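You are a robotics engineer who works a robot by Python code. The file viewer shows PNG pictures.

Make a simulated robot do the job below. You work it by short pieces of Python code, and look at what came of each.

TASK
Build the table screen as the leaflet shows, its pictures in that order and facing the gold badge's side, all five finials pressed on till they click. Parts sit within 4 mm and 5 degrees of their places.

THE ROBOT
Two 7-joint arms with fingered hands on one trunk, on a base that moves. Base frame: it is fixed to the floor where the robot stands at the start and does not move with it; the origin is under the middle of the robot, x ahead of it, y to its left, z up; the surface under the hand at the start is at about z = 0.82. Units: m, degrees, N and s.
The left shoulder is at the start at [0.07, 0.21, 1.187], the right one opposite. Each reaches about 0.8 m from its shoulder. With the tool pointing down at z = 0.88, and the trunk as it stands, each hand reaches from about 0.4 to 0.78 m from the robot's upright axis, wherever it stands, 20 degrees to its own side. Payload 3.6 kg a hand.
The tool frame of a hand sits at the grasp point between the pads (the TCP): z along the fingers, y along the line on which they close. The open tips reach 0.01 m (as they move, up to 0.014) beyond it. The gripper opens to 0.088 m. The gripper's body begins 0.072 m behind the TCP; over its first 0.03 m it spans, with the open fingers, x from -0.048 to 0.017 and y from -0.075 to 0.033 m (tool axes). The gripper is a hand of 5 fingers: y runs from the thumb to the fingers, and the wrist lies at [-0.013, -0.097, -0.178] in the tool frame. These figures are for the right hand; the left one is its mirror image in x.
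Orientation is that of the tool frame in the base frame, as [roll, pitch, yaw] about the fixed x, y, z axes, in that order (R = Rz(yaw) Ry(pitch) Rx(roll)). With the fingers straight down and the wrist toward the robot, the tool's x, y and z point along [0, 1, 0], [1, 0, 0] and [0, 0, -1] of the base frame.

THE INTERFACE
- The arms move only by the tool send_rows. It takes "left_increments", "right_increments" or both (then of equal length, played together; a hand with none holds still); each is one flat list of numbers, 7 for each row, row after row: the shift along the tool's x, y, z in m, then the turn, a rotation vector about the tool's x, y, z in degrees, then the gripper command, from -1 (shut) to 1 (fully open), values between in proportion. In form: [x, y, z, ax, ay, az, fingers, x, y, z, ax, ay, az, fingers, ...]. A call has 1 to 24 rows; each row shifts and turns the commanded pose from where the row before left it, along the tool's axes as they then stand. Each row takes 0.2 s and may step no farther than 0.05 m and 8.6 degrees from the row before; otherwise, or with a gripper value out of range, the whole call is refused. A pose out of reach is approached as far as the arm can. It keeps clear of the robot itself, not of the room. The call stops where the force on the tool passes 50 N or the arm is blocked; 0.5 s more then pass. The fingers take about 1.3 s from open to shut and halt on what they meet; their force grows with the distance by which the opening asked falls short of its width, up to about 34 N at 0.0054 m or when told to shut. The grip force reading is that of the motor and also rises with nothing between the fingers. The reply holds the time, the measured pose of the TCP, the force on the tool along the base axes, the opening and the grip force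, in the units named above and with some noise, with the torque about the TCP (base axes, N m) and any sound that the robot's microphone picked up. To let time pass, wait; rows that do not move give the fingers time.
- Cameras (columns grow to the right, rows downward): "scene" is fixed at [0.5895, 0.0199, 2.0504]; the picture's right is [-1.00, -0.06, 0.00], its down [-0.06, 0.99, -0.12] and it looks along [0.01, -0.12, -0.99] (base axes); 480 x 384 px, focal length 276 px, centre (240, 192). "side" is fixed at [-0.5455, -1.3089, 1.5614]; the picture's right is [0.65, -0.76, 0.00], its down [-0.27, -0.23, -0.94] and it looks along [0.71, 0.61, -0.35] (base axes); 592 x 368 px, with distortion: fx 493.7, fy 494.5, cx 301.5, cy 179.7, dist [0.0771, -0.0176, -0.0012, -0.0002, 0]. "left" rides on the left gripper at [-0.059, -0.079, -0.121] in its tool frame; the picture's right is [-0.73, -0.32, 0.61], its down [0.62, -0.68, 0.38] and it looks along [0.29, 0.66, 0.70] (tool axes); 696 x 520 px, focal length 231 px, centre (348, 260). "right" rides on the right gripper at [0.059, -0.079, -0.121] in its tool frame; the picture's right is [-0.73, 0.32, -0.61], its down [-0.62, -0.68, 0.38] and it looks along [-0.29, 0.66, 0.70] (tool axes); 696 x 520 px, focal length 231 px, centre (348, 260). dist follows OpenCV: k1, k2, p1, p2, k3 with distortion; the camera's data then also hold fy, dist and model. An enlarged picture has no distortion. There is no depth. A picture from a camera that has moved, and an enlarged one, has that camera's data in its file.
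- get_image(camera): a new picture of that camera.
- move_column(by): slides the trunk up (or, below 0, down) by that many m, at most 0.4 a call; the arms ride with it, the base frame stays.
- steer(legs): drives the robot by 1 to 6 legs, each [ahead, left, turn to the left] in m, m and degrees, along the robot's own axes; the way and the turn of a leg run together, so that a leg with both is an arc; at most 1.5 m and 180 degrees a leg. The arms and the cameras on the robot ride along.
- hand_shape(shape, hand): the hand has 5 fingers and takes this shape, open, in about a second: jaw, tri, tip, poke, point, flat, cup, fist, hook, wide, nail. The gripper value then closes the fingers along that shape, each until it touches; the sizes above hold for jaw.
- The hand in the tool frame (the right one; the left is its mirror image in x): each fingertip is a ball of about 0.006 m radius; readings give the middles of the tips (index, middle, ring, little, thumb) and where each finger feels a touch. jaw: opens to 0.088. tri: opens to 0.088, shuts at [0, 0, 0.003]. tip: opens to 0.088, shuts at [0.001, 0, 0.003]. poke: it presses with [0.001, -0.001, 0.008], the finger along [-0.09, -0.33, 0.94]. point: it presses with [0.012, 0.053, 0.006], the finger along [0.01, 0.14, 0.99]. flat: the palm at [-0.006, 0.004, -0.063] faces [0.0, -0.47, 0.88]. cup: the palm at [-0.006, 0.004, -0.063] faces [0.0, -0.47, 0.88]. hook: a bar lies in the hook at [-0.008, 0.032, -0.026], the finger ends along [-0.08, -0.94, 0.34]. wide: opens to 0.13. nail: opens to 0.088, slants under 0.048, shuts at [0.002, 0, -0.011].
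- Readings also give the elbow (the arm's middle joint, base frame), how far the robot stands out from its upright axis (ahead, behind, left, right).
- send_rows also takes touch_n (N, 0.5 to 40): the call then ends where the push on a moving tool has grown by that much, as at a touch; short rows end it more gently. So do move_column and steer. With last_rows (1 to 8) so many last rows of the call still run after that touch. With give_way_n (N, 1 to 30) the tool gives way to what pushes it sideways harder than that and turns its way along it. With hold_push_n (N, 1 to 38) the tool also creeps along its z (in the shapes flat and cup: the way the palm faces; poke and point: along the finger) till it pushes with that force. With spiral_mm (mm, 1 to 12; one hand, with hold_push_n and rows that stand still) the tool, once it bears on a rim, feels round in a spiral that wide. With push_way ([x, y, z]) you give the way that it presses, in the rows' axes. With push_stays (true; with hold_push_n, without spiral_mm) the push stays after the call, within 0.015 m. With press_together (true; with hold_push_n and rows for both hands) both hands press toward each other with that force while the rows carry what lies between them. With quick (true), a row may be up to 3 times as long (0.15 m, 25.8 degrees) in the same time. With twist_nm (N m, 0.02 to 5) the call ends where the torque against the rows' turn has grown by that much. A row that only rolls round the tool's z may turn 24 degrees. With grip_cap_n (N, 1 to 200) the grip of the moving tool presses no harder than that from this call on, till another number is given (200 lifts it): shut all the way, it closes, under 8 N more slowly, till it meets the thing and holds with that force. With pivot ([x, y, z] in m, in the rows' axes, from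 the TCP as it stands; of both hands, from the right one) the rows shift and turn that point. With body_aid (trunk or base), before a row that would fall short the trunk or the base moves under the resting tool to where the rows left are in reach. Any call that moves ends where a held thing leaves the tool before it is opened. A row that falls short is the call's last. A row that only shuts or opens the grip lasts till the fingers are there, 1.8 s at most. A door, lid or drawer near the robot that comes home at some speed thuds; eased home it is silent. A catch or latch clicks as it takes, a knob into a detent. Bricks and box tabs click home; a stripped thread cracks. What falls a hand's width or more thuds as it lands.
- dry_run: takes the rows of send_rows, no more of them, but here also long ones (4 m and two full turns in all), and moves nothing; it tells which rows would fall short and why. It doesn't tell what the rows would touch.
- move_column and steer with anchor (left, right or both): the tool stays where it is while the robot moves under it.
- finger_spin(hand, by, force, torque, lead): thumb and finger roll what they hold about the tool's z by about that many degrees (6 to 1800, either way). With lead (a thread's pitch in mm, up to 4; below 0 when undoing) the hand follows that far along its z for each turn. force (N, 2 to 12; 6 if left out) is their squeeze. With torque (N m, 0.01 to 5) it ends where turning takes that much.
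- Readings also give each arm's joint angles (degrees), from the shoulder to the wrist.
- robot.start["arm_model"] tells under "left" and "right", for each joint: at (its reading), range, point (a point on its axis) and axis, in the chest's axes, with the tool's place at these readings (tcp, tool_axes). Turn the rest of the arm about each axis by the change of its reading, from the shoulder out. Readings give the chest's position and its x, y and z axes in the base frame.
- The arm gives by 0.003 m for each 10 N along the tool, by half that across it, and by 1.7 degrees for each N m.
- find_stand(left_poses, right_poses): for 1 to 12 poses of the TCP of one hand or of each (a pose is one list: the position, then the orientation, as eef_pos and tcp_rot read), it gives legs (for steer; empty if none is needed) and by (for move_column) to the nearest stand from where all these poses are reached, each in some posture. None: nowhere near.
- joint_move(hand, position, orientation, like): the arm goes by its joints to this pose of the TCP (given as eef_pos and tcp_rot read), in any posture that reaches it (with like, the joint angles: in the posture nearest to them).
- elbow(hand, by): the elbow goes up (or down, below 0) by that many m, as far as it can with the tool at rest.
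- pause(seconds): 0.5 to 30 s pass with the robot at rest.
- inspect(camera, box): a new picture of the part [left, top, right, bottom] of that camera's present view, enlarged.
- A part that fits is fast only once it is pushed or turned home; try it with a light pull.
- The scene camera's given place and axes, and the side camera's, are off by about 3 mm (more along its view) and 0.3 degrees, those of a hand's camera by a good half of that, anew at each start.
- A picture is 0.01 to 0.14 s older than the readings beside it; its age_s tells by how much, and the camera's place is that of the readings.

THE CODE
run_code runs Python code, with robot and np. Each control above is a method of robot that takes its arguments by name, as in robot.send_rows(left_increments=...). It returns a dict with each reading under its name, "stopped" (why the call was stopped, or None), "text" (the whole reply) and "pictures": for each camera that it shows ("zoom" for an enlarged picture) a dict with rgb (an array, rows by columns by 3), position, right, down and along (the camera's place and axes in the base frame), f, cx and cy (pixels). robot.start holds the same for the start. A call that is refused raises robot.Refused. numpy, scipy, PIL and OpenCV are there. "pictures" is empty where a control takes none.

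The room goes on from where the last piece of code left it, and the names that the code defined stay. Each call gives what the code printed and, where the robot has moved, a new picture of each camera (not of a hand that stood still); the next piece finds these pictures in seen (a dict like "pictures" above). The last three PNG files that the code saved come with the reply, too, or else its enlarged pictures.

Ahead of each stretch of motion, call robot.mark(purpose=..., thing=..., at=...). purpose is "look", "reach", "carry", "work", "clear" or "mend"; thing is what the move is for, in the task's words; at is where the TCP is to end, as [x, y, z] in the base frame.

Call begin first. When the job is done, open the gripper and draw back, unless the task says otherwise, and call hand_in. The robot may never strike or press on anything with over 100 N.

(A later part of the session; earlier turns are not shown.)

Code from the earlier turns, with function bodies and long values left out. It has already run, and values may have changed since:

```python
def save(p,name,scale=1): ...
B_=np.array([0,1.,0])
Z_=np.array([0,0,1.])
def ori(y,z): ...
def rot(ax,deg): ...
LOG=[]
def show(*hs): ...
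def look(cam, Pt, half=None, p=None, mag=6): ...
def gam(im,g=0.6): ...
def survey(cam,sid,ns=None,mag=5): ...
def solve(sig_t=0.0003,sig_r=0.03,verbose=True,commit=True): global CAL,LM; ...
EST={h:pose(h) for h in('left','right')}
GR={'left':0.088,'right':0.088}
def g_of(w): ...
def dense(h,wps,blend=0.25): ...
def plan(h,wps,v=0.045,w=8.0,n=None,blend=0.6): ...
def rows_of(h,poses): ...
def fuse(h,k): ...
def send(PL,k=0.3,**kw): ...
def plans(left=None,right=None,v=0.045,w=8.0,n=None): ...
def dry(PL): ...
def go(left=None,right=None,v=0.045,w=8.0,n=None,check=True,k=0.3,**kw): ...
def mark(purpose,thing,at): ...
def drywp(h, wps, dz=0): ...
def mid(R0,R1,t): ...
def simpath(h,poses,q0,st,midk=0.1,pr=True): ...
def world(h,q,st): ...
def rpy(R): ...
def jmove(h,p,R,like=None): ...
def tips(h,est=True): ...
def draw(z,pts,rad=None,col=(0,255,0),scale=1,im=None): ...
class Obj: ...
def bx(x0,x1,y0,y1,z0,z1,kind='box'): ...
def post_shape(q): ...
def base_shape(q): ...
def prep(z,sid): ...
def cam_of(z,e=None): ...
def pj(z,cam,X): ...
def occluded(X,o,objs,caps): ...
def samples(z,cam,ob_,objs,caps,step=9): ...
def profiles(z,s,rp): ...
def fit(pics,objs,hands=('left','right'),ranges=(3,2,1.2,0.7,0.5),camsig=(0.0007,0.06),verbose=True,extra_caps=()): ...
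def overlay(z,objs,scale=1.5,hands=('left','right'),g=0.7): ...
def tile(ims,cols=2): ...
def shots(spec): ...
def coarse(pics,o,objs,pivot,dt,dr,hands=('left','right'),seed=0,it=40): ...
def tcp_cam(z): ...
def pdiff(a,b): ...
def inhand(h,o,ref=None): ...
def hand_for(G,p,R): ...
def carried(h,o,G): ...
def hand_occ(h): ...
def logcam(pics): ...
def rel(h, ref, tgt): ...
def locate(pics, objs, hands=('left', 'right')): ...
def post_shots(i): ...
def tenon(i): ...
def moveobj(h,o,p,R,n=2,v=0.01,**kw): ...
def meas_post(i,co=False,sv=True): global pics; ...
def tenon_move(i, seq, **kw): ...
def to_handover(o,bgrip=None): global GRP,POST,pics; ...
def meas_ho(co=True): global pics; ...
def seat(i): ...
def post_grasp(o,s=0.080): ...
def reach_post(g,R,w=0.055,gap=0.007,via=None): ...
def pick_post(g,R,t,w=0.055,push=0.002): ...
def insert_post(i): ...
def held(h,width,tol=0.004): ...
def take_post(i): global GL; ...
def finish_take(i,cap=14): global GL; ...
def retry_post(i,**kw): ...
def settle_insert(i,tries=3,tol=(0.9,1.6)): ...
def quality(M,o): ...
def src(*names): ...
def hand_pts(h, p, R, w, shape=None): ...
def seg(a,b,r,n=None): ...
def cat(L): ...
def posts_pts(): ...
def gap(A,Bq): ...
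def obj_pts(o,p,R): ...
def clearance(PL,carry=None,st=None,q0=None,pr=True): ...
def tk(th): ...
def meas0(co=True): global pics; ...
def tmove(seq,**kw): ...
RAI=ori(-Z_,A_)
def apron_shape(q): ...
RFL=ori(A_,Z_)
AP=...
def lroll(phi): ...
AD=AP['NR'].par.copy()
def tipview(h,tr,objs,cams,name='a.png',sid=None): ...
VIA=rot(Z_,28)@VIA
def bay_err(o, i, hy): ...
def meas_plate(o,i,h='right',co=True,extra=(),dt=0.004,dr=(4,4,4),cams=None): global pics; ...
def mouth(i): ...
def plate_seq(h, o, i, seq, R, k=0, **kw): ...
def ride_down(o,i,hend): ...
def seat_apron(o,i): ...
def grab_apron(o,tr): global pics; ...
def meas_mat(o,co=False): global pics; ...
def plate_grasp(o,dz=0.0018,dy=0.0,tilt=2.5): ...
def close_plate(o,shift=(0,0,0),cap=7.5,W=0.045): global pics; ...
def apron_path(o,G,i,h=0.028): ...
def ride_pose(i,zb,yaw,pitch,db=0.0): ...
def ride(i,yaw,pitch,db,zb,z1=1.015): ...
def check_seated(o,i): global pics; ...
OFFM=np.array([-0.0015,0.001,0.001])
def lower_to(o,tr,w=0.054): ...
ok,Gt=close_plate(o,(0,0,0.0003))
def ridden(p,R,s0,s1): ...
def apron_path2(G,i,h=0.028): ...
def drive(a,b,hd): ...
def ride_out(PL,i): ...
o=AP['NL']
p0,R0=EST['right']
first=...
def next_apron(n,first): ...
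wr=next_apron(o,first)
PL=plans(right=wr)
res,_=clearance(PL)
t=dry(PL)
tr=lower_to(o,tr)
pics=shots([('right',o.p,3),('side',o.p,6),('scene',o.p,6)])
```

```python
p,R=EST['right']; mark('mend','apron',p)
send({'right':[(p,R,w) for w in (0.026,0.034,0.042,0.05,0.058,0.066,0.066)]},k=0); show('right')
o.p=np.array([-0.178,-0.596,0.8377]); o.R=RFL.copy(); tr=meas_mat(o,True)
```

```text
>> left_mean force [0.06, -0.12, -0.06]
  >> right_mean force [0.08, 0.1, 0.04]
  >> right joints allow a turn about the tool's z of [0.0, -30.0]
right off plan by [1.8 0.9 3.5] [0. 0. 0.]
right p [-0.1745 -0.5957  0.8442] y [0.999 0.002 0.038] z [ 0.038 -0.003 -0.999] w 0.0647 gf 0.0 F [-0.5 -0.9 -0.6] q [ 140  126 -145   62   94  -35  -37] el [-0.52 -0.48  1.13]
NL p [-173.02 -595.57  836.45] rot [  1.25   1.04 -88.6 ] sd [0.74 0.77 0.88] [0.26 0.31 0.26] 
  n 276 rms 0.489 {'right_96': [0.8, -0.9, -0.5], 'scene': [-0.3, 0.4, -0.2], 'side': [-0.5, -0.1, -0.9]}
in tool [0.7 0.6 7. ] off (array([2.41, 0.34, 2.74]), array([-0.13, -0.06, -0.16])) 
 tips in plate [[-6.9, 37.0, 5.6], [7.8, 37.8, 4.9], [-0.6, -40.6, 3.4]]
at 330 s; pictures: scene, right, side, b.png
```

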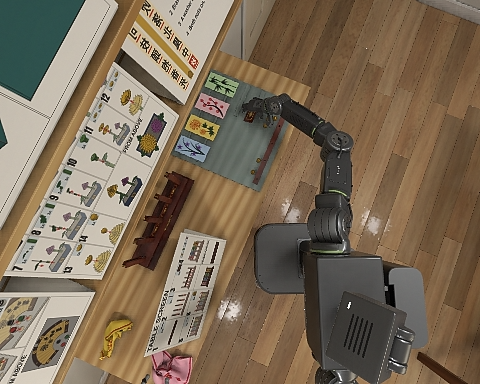

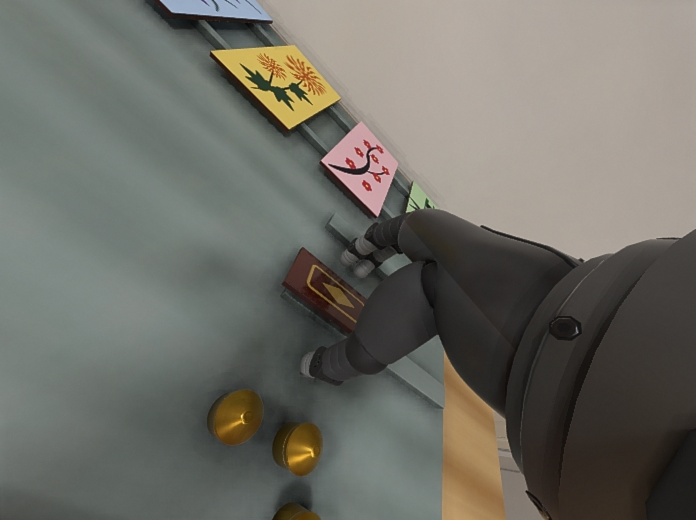

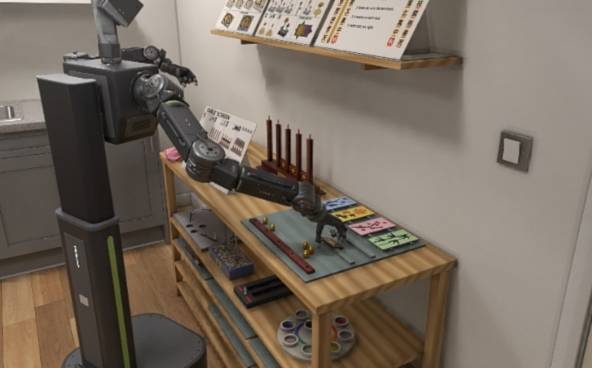

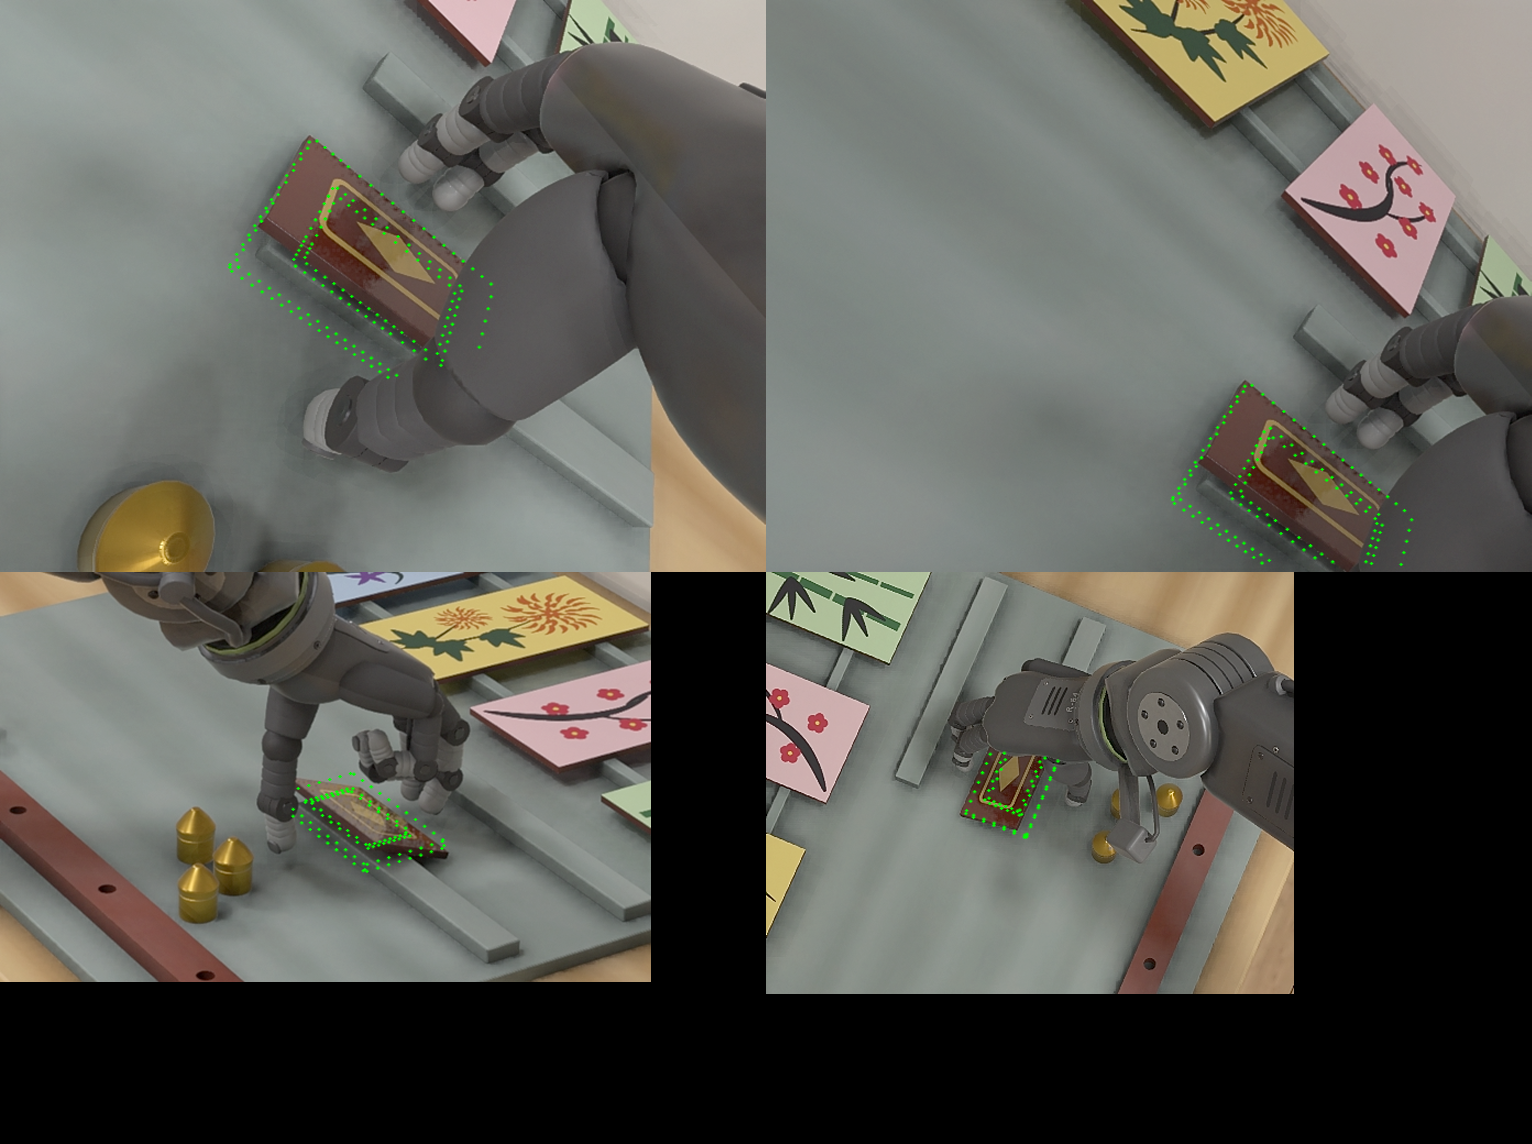

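```python
STR=Obj('strip',lambda q:[bx(-q[0],q[0],-q[1],q[1],-0.008,0)],[-0.1765,-0.642,0.8355],np.eye(3),[0.01,0.088],0.003,0.3,0.003)
STR2=Obj('strip2',STR.shape,[-0.104,-0.642,0.8355],np.eye(3),[0.01,0.088],0.003,0.3,0.003)
o.p=np.array([-0.164,-0.596,0.8372]); o.R=rot(B_,20)@RFL; o.st=0.005;o.sr=8
pics=shots([('right',o.p,2.2),('right',o.p+[0.02,-0.02,0],1.5),('side',o.p,6),('scene',o.p,6)]); ob=[o,STR,STR2]
print(coarse(pics,o,ob,o.p,[0.005,0.003,0.003],[2,8,4])); fit(pics,ob,ranges=(3,2,1.2,0.7,0.5),camsig=(0.001,0.08)); print(o.R.round(3),o.w([0,AD[1],-AD[2]]),o.w([0,-AD[1],0])); tr=tcp_cam(pics[0]); print(pdiff(tr,EST['right']))
save(tile([overlay(z,ob,1.2) for z in pics]),'b.png')
```

```text
(array([-0.003 ,  0.0008, -0.0006,  0.5763,  1.5958,  0.4241]), np.float64(-1524.3))
NL p [-167.95 -595.03  838.16] rot [-17.06  17.03 -88.79] sd [0.64 0.66 0.77] [0.18 0.15 0.17] 
strip p [-177.31 -643.21  834.79] rot [0.37 0.14 0.35] sd [0.66 0.67 0.78] [0.15 0.29 0.15] [ 8.95 86.93]
strip2 p [-103.08 -643.64  835.62] rot [ 0.08 -0.19  0.16] sd [0.66 0.7  0.78] [0.15 0.29 0.12] [ 8.26 87.99]
  n 780 rms 0.35 {'right_97': [0.1, 0.2, 0.4], 'scene': [0.0, 0.3, 0.3], 'side': [0.1, 0.4, -0.0]}
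[[ 0.001  0.929  0.37 ]
 [-1.     0.001  0.   ]
 [ 0.    -0.37   0.929]] [-0.1478 -0.595   0.8281] [-0.1888 -0.595   0.8465]
(array([ 1.99, -0.12,  1.19]), array([-0.1 , -0.06, -0.19]))
at 330 s; pictures: b.png
```

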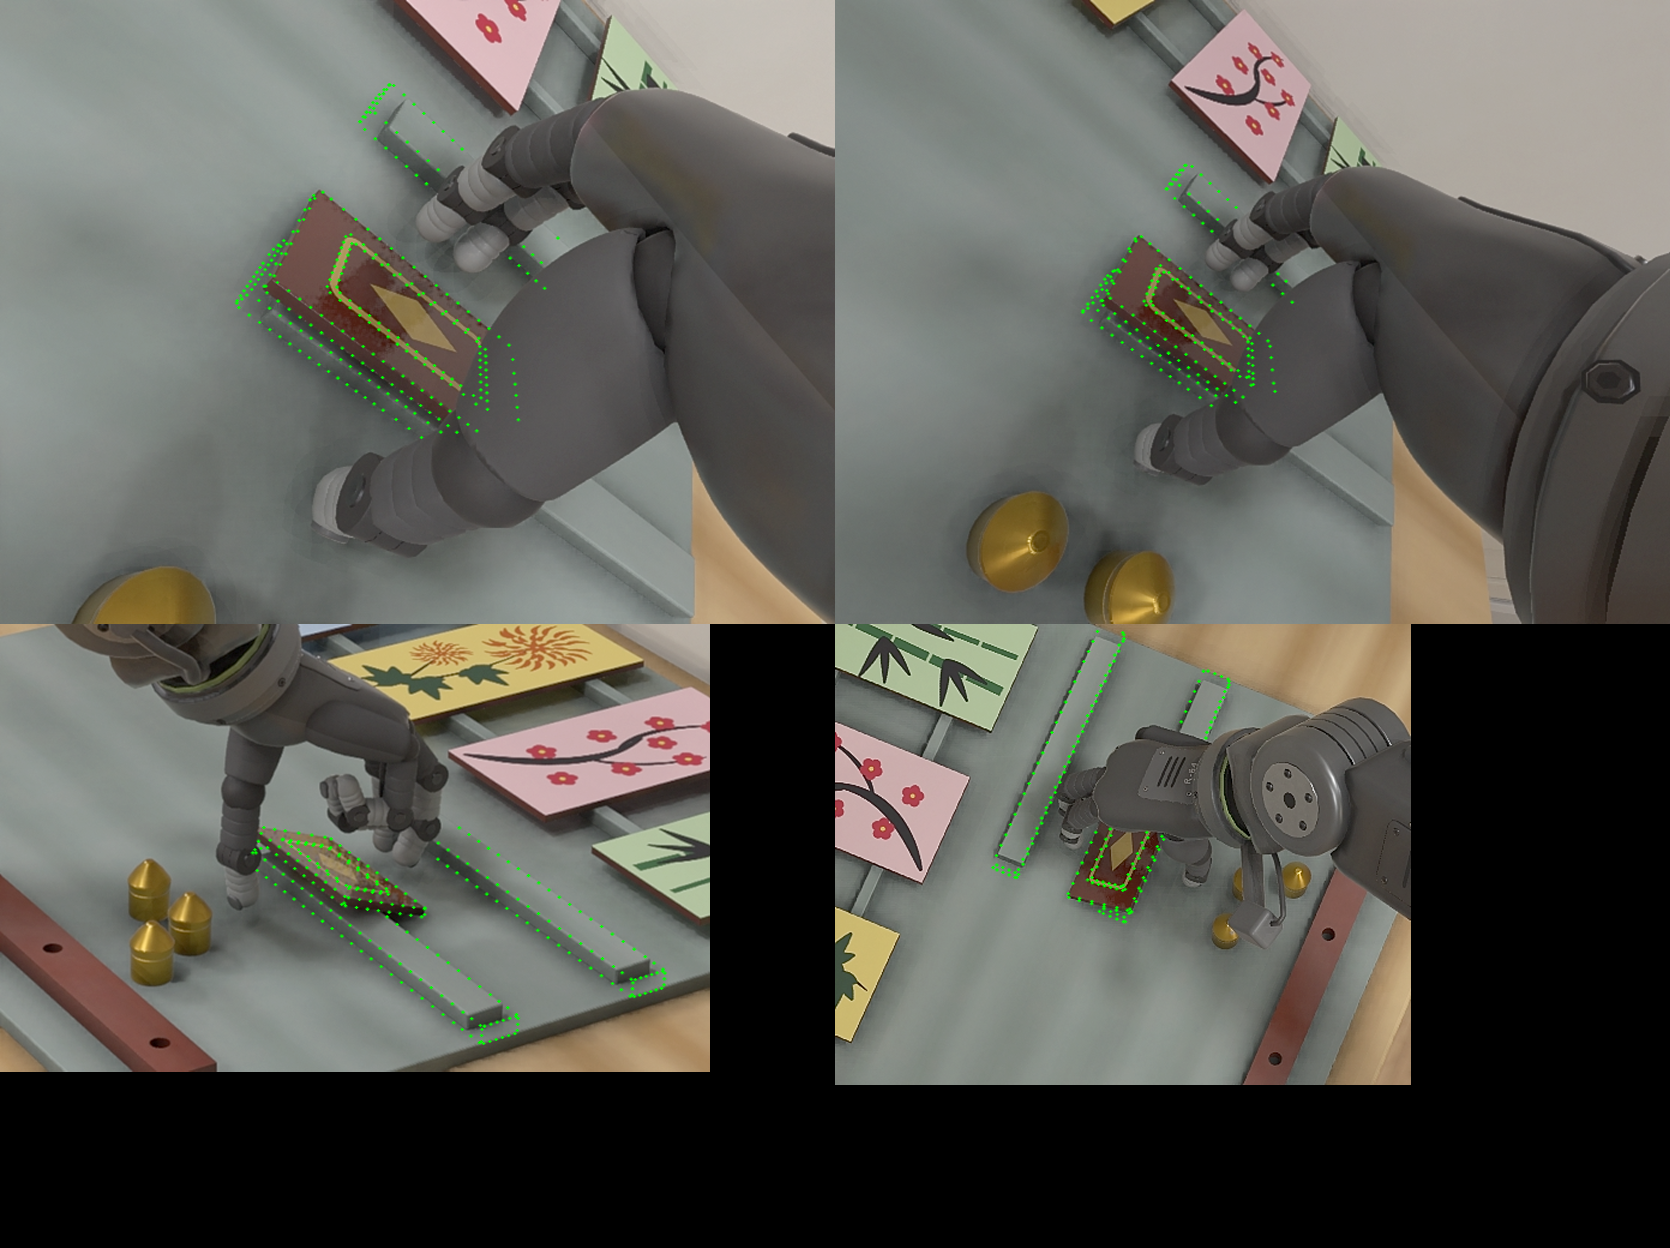

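```python
th=tr[0]+tr[1]@np.array([0.0,-0.0395,0.002]); p,R=EST['right']; print(th)
def thumb_at(a,z): return p+np.array([a,-0.5955,z])-th
mark('mend','apron',thumb_at(-0.1835,0.8435))
go(right=[(thumb_at(th[0],0.858),R),(thumb_at(-0.1755,0.858),R),(thumb_at(-0.1755,0.852),R)],v=0.015,k=0)
r=send({'right':[(thumb_at(-0.1755,z),R,0.066) for z in (0.848,0.845,0.8432,0.8432)]},k=0,touch_n=4); show('right'); print(LOG[-1].get('right_touch'))
zs=[look('right',o.p,mag=3),look('side',o.p,mag=9)]; save(tile([gam(z['rgb'],0.7) for z in zs]),'a.png')
```

```text
[-0.2137 -0.5966  0.8383]
  >> right joints allow a turn about the tool's z of [70.0, -20.0]
STOPPED: stopped in row 4 (right hand): the force on the tool changed by as much as was asked; the commanded pose now lies on the row's line, as far along as the tool got
  >> right_touch [None, None, None, None, [0.0032, -0.0439, 0.0089]]
  >> right joints allow a turn about the tool's z of [60.0, -10.0]
  >> stopped in row 4 (right hand) the force on the tool changed by as much as was asked; the commanded pose now lies on the row's line, as far along as the tool got
right p [-0.1378 -0.5954  0.8507] y [0.999 0.    0.037] z [ 0.037 -0.007 -0.999] w 0.0682 gf 0.1 F [0.1 0.1 0.8] q [ 155  125 -147   55   85  -41  -38] el [-0.48 -0.47  1.11]
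[None, None, None, None, [0.0032, -0.0439, 0.0089]]
at 332 s; pictures: scene, right, side, a.png
```

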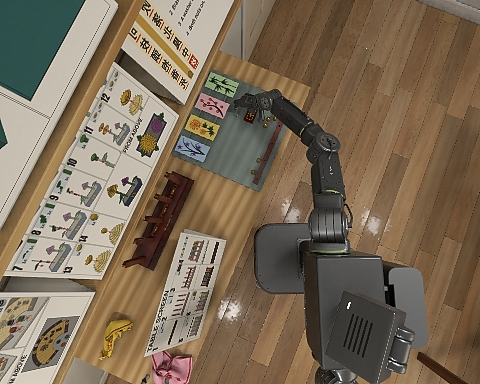

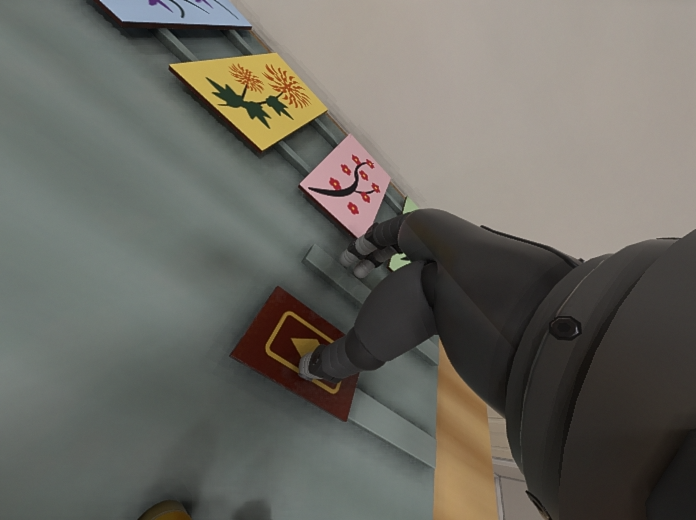

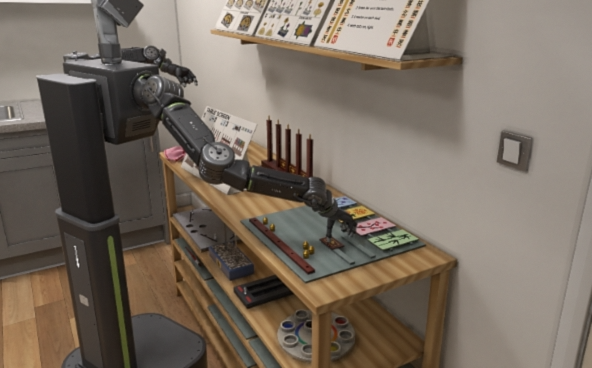

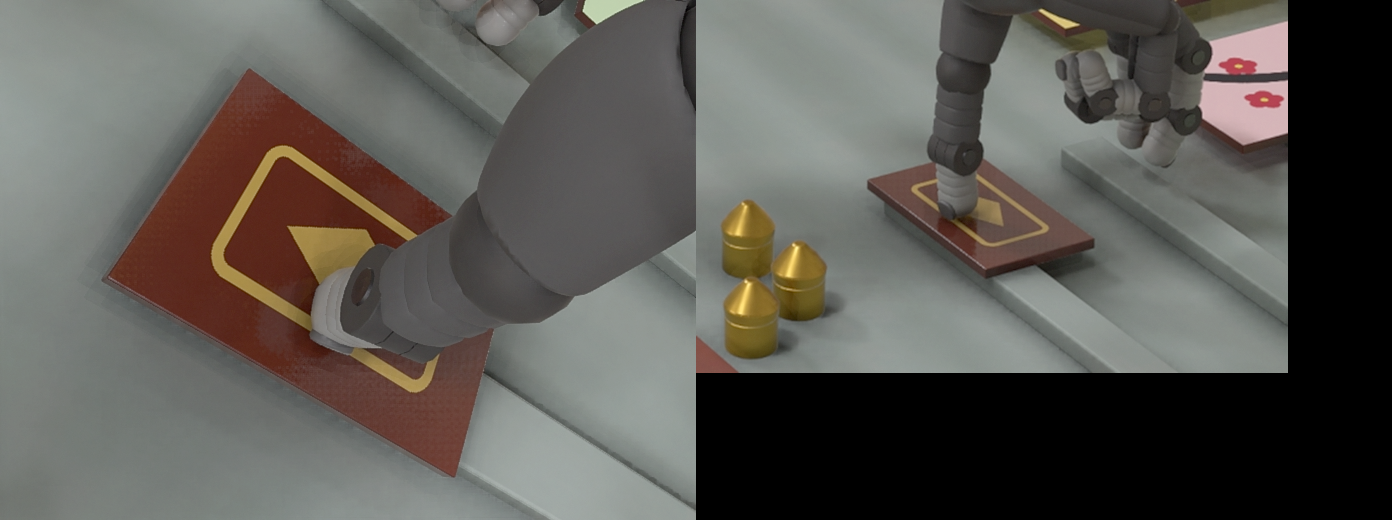

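```python
p,R=EST['right']
send({'right':[(p+[0,0,-0.001],R,0.066),(p+[-0.003,0,-0.001],R,0.066),(p+[-0.0062,0,-0.001],R,0.066),(p+[-0.0062,0,-0.001],R,0.066)]},k=0); show('right')
o.p=np.array([-0.173,-0.595,0.8377]); o.R=RFL.copy(); tr=meas_mat(o,True)
```

```text
>> right_touch [None, None, None, None, [0.0048, -0.0437, 0.0081]]
  >> right joints allow a turn about the tool's z of [70.0, -20.0]
right p [-0.1428 -0.5949  0.8517] y [0.999 0.    0.035] z [ 0.035 -0.005 -0.999] w 0.0657 gf 0.0 F [ 1.3 -0.5  3.9] q [ 154  126 -146   56   85  -41  -38] el [-0.49 -0.47  1.12]
NL p [-169.08 -595.7   838.43] rot [ -0.55  -0.04 -90.01] sd [0.73 0.77 0.84] [0.2  0.24 0.15] 
  n 417 rms 0.31 {'right_98': [-0.1, -0.4, -0.1], 'scene': [-0.3, -0.1, 0.2], 'side': [-0.1, -0.3, -0.4]}
in tool [  0.5 -27.2   9.9] off (array([ 1.72, -0.82, -0.42]), array([ 0.07,  0.03, -0.02])) 
 tips in plate [[-7.8, 64.4, 10.0], [6.8, 65.7, 8.8], [0.6, -10.7, 6.0]]
at 334 s; pictures: scene, right, side, b.png
```

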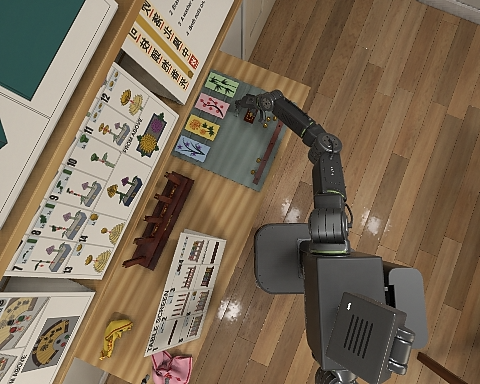

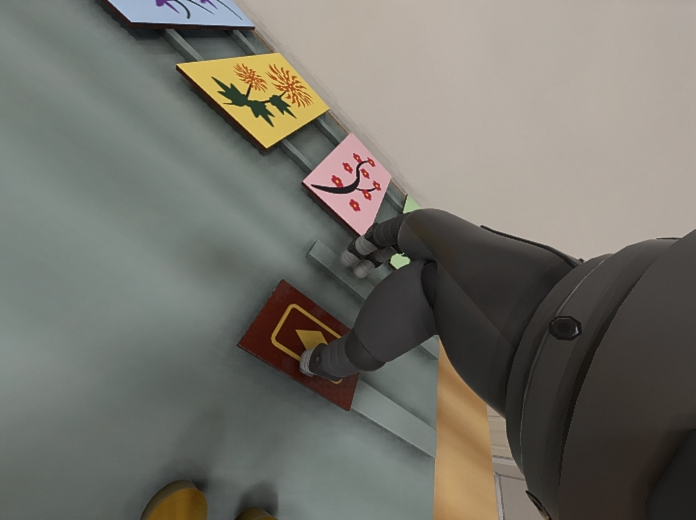

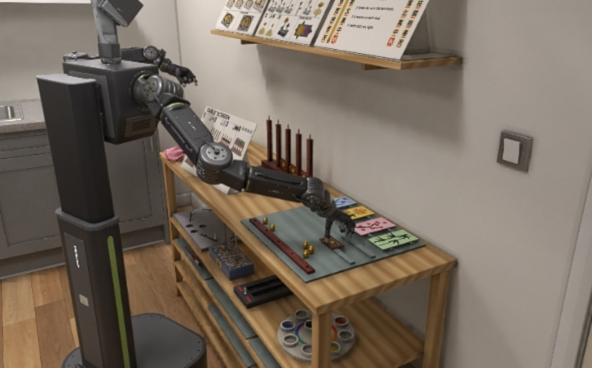

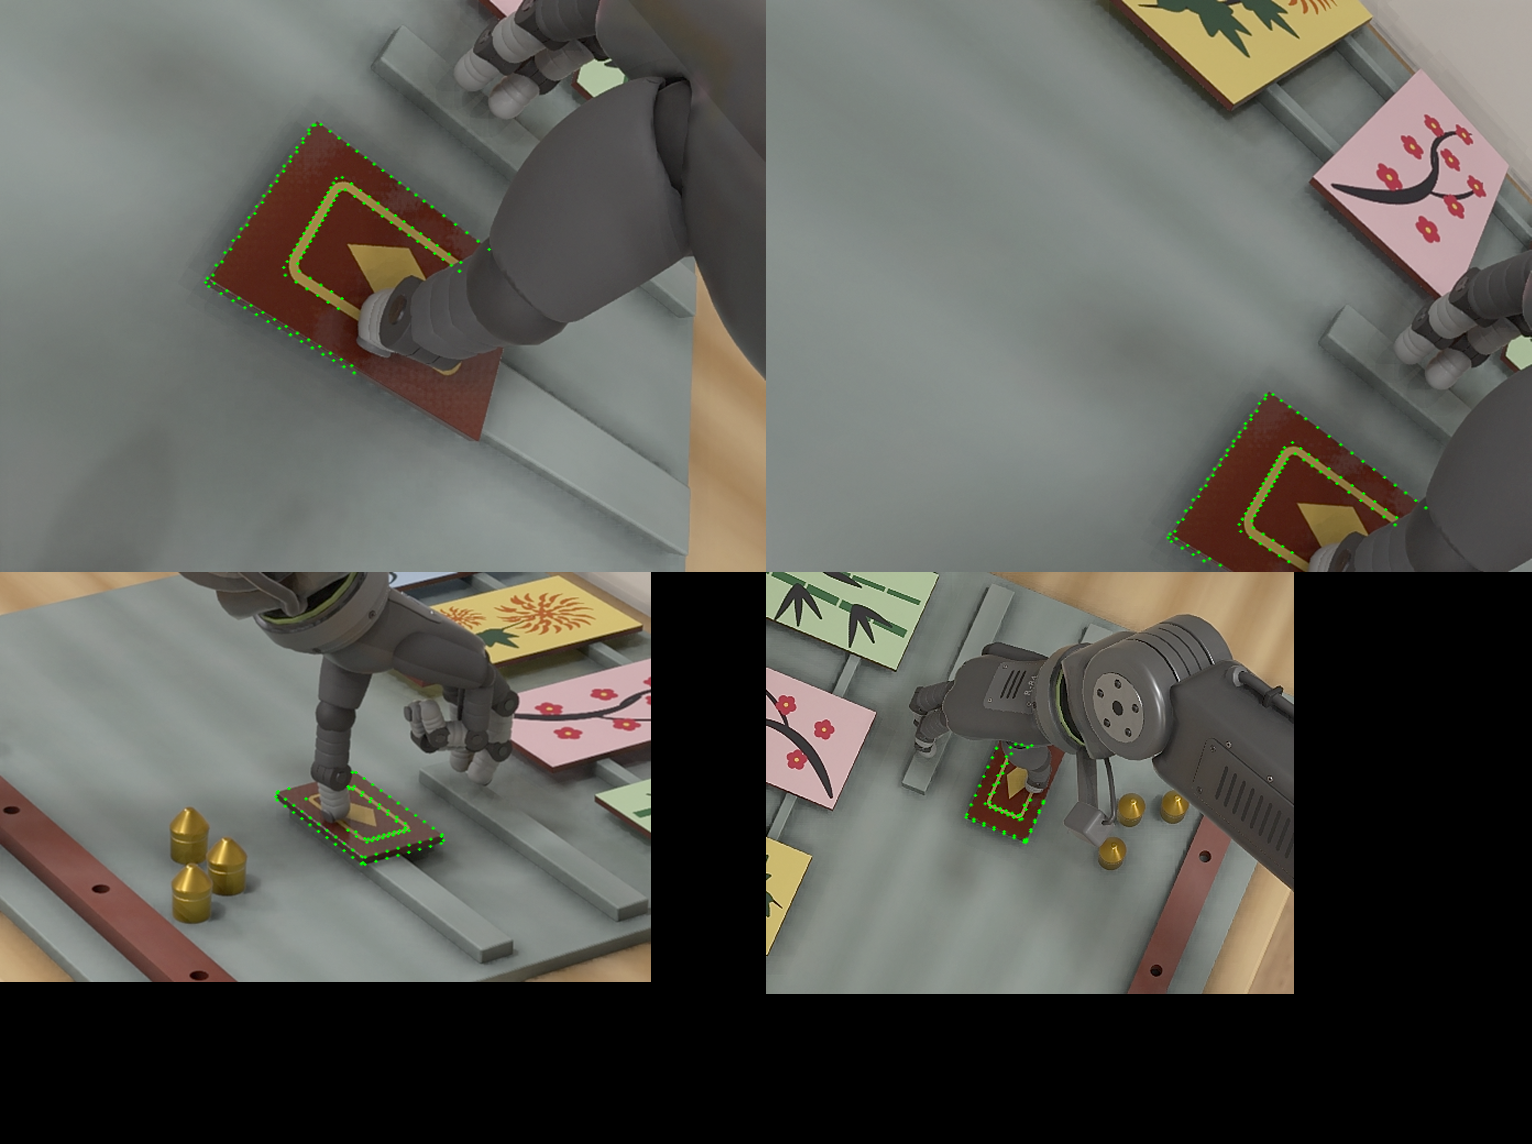

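```python
zm=o.p[2]; bm=o.p[1]; p,R=EST['right']; off=p-tr[0]+[0,0,0.0018]   # the arm gives about 1.8 mm under the present press
def tf(at,zt,af,zf):
    y=np.array([af-at,0,zf-zt]); w=np.linalg.norm(y)-0.012; Rn=ori(y,-Z_+y/np.linalg.norm(y)*(y[2]/np.linalg.norm(y)))
    return (np.array([(at+af)/2,bm,(zt+zf)/2])-Rn[:,2]*0.003+off-[0,0,0.0018],Rn,w)
off=p-tr[0]; off[2]=0.0014; print(off)
def tf(at,zt,af,zf):
    y=np.array([af-at,0,zf-zt]); w=np.linalg.norm(y)-0.012; y/=np.linalg.norm(y); Rn=np.c_[B_,y,np.cross(B_,y)]
    return (np.array([(at+af)/2,bm,(zt+zf)/2])-Rn[:,2]*0.003+off,Rn,w)
zt=zm+0.0083
seq=[tf(-0.179,zt,-0.110,zt),tf(-0.179,zt,-0.120,zt-0.001),tf(-0.178,zt,-0.130,zt-0.003),tf(-0.178,zt,-0.132,zm+0.002),tf(-0.178,zt,-0.133,zm),tf(-0.183,zt,-0.138,zm),tf(-0.188,zt,-0.143,zm),tf(-0.192,zt,-0.147,zm),tf(-0.194,zt,-0.149,zm),tf(-0.194,zt,-0.149,zm)]
print(dry({'right':seq})); print([(x[0].round(4),round(x[2],4)) for x in seq[:3]],p)
```

```text
[-0.0017  0.0008  0.0014]
every row is in reach
[(array([-0.1462, -0.5949,  0.8511]), np.float64(0.057)), (array([-0.1512, -0.5949,  0.8506]), np.float64(0.047)), (array([-0.1555, -0.5949,  0.8496]), np.float64(0.0361))] [-0.144  -0.5954  0.8497]
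at 334 s; pictures: scene, side
```

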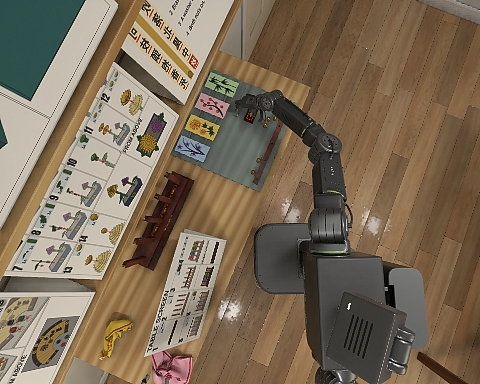

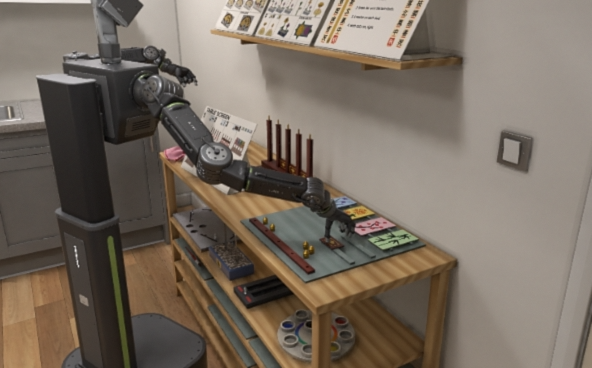

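```python
off[2]=0.0018
seq=[tf(-0.179,zt,-0.110,zt),tf(-0.179,zt,-0.120,zt-0.001),tf(-0.178,zt,-0.130,zt-0.003),tf(-0.178,zt,-0.133,zm+0.002),tf(-0.178,zt,-0.133,zm)]
seq=[(a,b,w if k<2 else 0.034) for k,(a,b,w) in enumerate(seq)]
send({'right':seq},k=0); show('right'); tr=meas_mat(o,True)
```

```text
>> right joints allow a turn about the tool's z of [50.0, -10.0]
right p [-0.1566 -0.5938  0.848 ] y [ 0.984 -0.    -0.179] z [-0.179  0.    -0.984] w 0.0357 gf 0.1 F [-0.5 -0.4  0.3] q [ 162  124 -148   51   72  -54  -32] el [-0.46 -0.46  1.11]
NL p [-167.88 -594.85  837.97] rot [ -4.6    4.19 -89.89] sd [0.73 0.77 0.84] [0.17 0.23 0.13] 
  n 429 rms 0.312 {'right_99': [-0.1, 0.4, -0.2], 'scene': [0.7, 0.4, -0.0], 'side': [-0.1, -0.5, -0.1]}
in tool [  0.1 -11.4   9.2] off (array([ 1.67, -0.07, -2.34]), array([ 0.12, -0.2 , -0.11])) 
 tips in plate [[-7.2, 34.8, 3.4], [7.2, 36.0, 3.5], [0.2, -10.4, 8.2]]
at 335 s; pictures: scene, right, side, b.png
```

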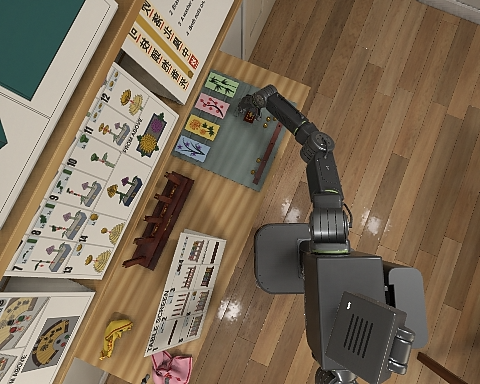

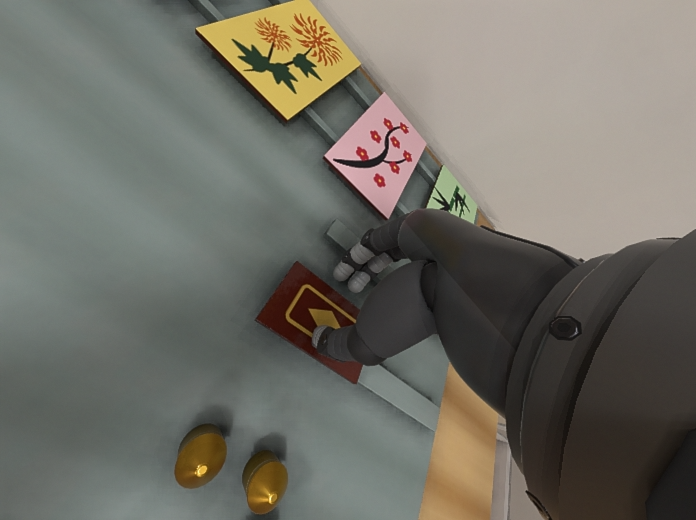

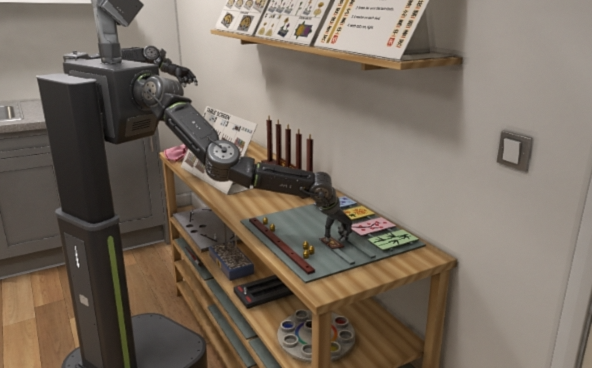

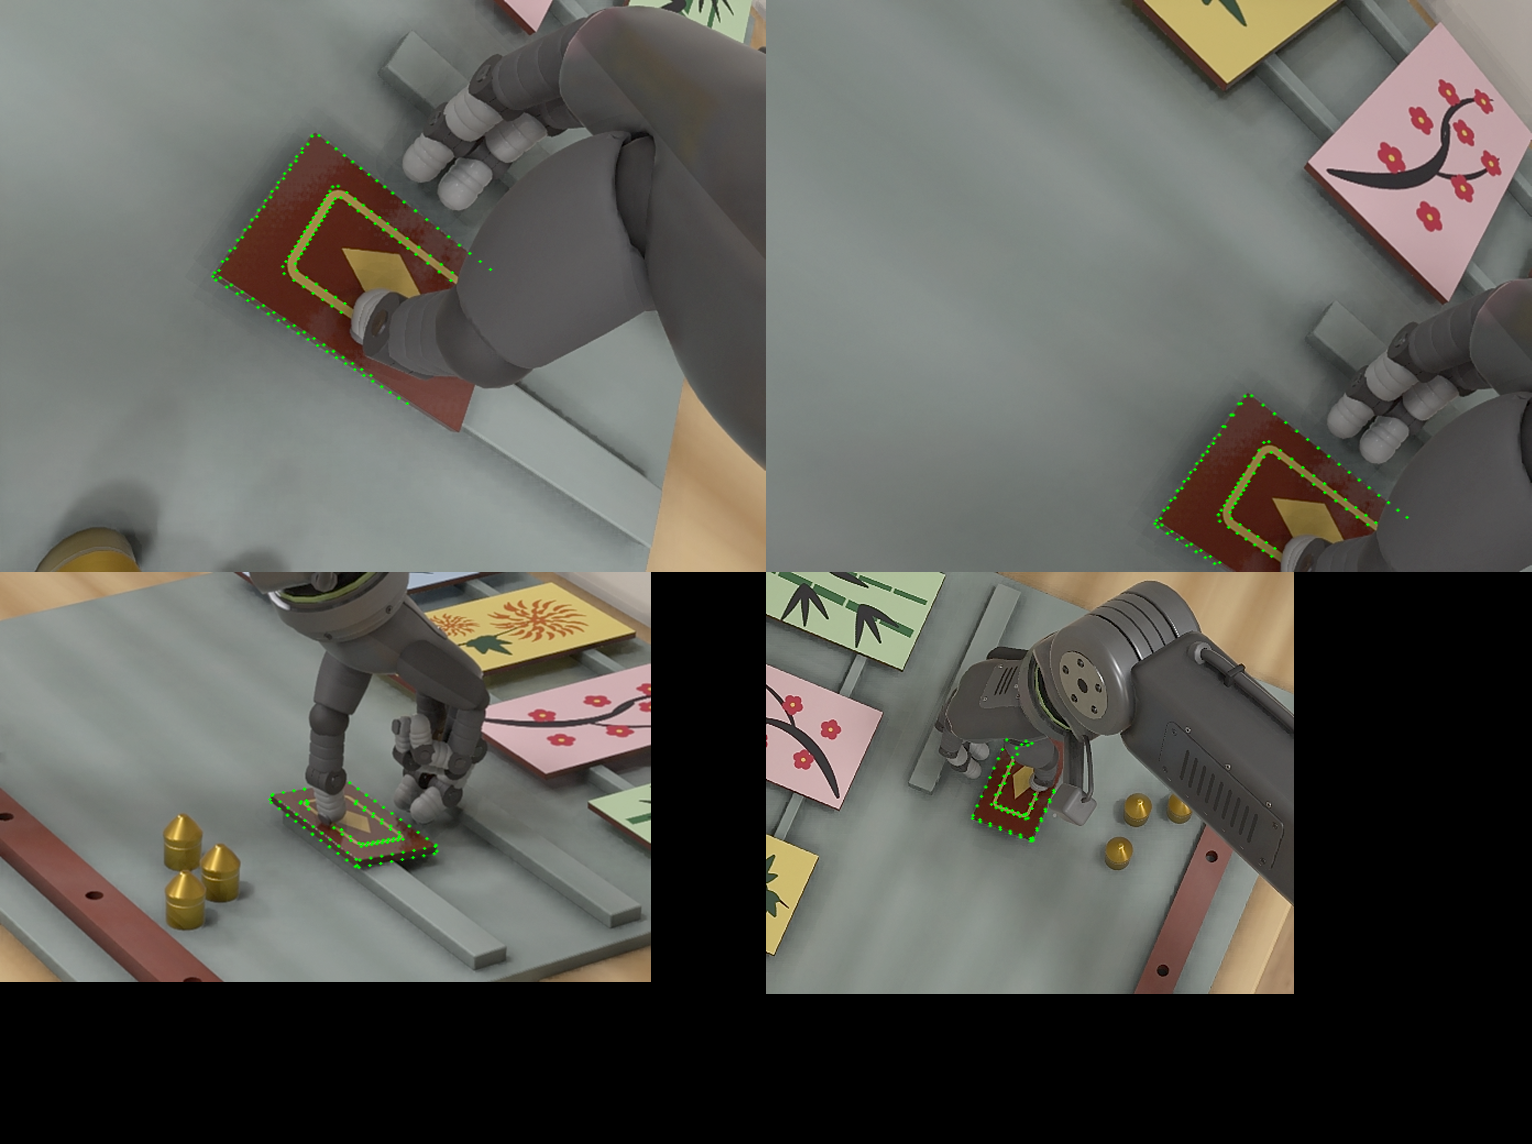

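```python
p,R=EST['right']
send({'right':[(p+[-d,0,-0.001],R,0.034) for d in (0.002,0.006,0.010,0.013,0.0155,0.0155)]},k=0); show('right')
o.p=np.array([-0.177,-0.595,0.838]); o.R=RFL.copy(); tr=meas_mat(o,True)
```

```text
>> right joints allow a turn about the tool's z of [60.0, -10.0]
right p [-0.1713 -0.5957  0.8457] y [ 0.984 -0.    -0.179] z [-0.179  0.    -0.984] w 0.035 gf 0.1 F [-0.3 -0.2  0.2] q [ 156  126 -144   56   72  -54  -30] el [-0.48 -0.47  1.12]
NL p [-177.74 -595.23  838.14] rot [ -0.46  -0.11 -90.01] sd [0.73 0.77 0.84] [0.17 0.25 0.14] 
  n 395 rms 0.32 {'right_100': [0.0, -0.1, -0.5], 'scene': [0.2, 0.1, 0.0], 'side': [-0.1, -0.4, -0.4]}
in tool [ 0.2 -5.6  7.4] off (array([ 1.25, -0.55, -1.89]), array([ 0.  , -0.25, -0.05])) 
 tips in plate [[-7.1, 28.9, -0.6], [7.3, 29.3, -0.2], [-0.4, -16.5, 8.3]]
at 337 s; pictures: scene, right, side, b.png
```

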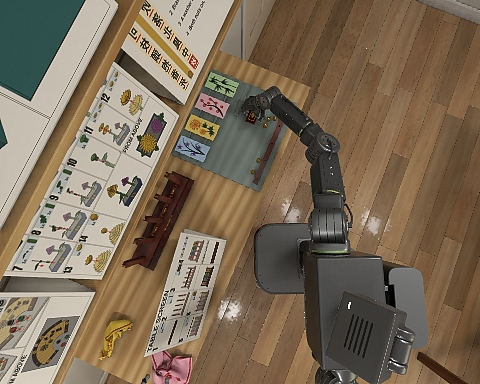

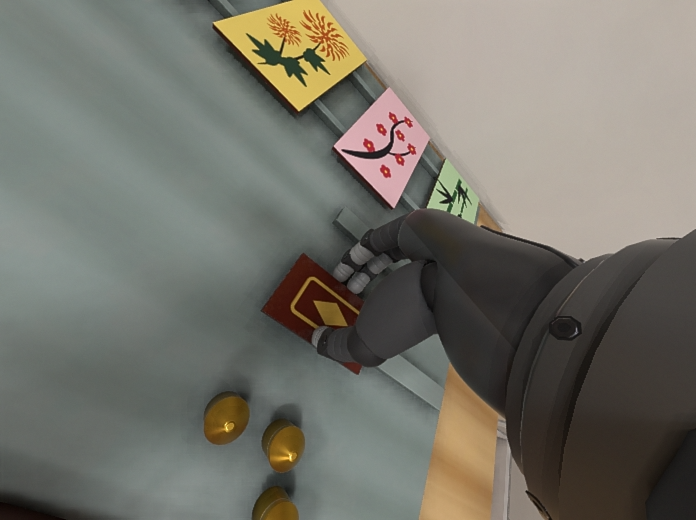

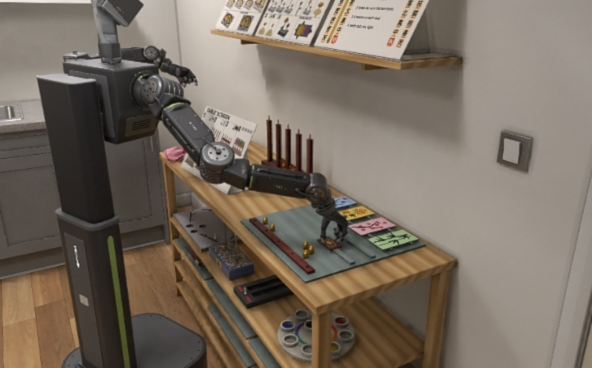

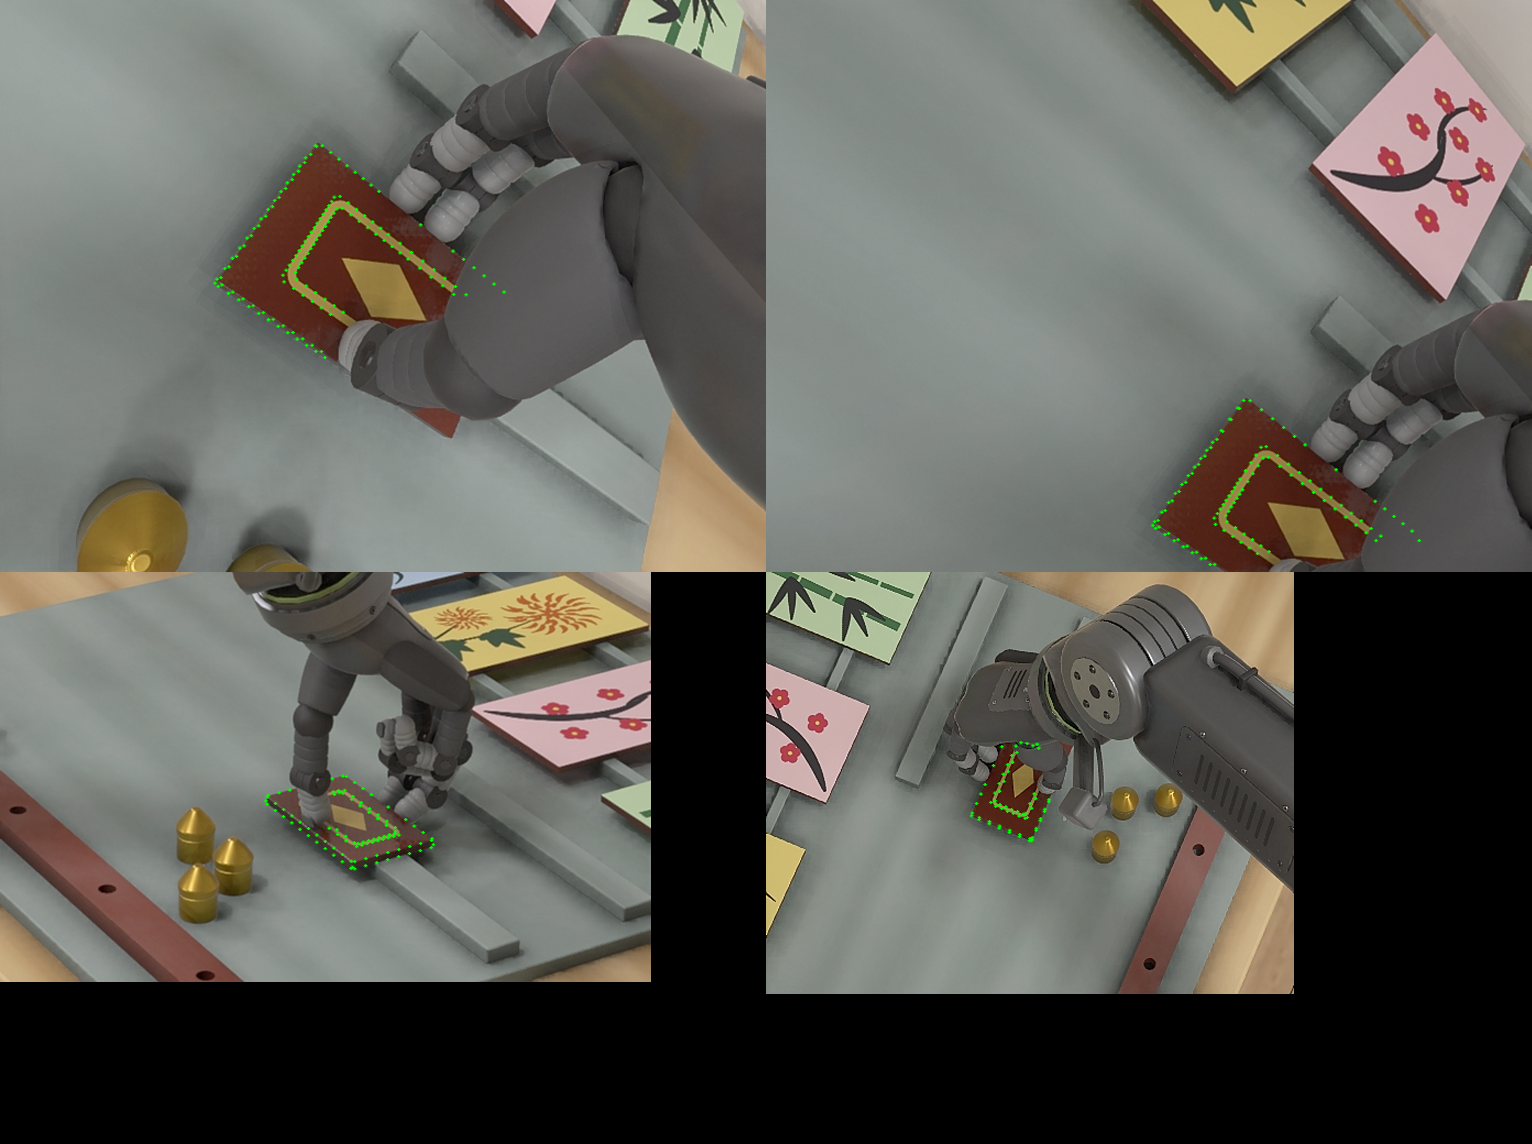

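```python
zm=o.p[2]; bm=o.p[1]; ac=o.p[0]; off=EST['right'][0]-tr[0]
seq=[tf(ac-0.018,zm+0.0105,ac+0.031,zm+0.001),tf(ac-0.027,zm+0.0105,ac+0.032,zm+0.001),tf(ac-0.0335,zm+0.0105,ac+0.0335,zm+0.001),tf(ac-0.0335,zm+0.0095,ac+0.0335,zm+0.001),tf(ac-0.033,zm+0.005,ac+0.0335,zm+0.0005),tf(ac-0.0325,zm+0.001,ac+0.034,zm),tf(ac-0.0325,zm-0.0004,ac+0.034,zm-0.0002),tf(ac-0.0325,zm-0.0004,ac+0.034,zm-0.0002)]
seq=[(a,b,w if k<2 else 0.055) for k,(a,b,w) in enumerate(seq)]
mark('reach','apron',seq[-1][0]); send({'right':seq},k=0); show('right'); tr=meas_mat(o)
```

```text
>> right joints allow a turn about the tool's z of [80.0, -30.0]
right p [-0.1772 -0.5949  0.8425] y [1.    0.002 0.003] z [ 0.003  0.003 -1.   ] w 0.0541 gf 0.0 F [0.3 0.4 0.1] q [ 152  134 -135   62   75  -48  -37] el [-0.52 -0.46  1.09]
NL p [-177.63 -595.38  838.64] rot [ -0.33  -0.04 -90.03] sd [0.73 0.77 0.85] [0.13 0.22 0.14] 
  n 439 rms 0.304 {'right_101': [-0.8, 0.1, -0.4], 'scene': [0.2, -0.2, 0.2], 'side': [0.1, -0.5, -0.1]}
in tool [-0.1 -1.   2.5] off (array([ 1.59, -0.58, -1.59]), array([ 0.22, -0.03, -0.07])) 
 tips in plate [[-7.0, 34.3, -0.5], [7.4, 35.6, 0.2], [-0.2, -33.0, 0.2]]
at 339 s; pictures: scene, right, side, b.png
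```

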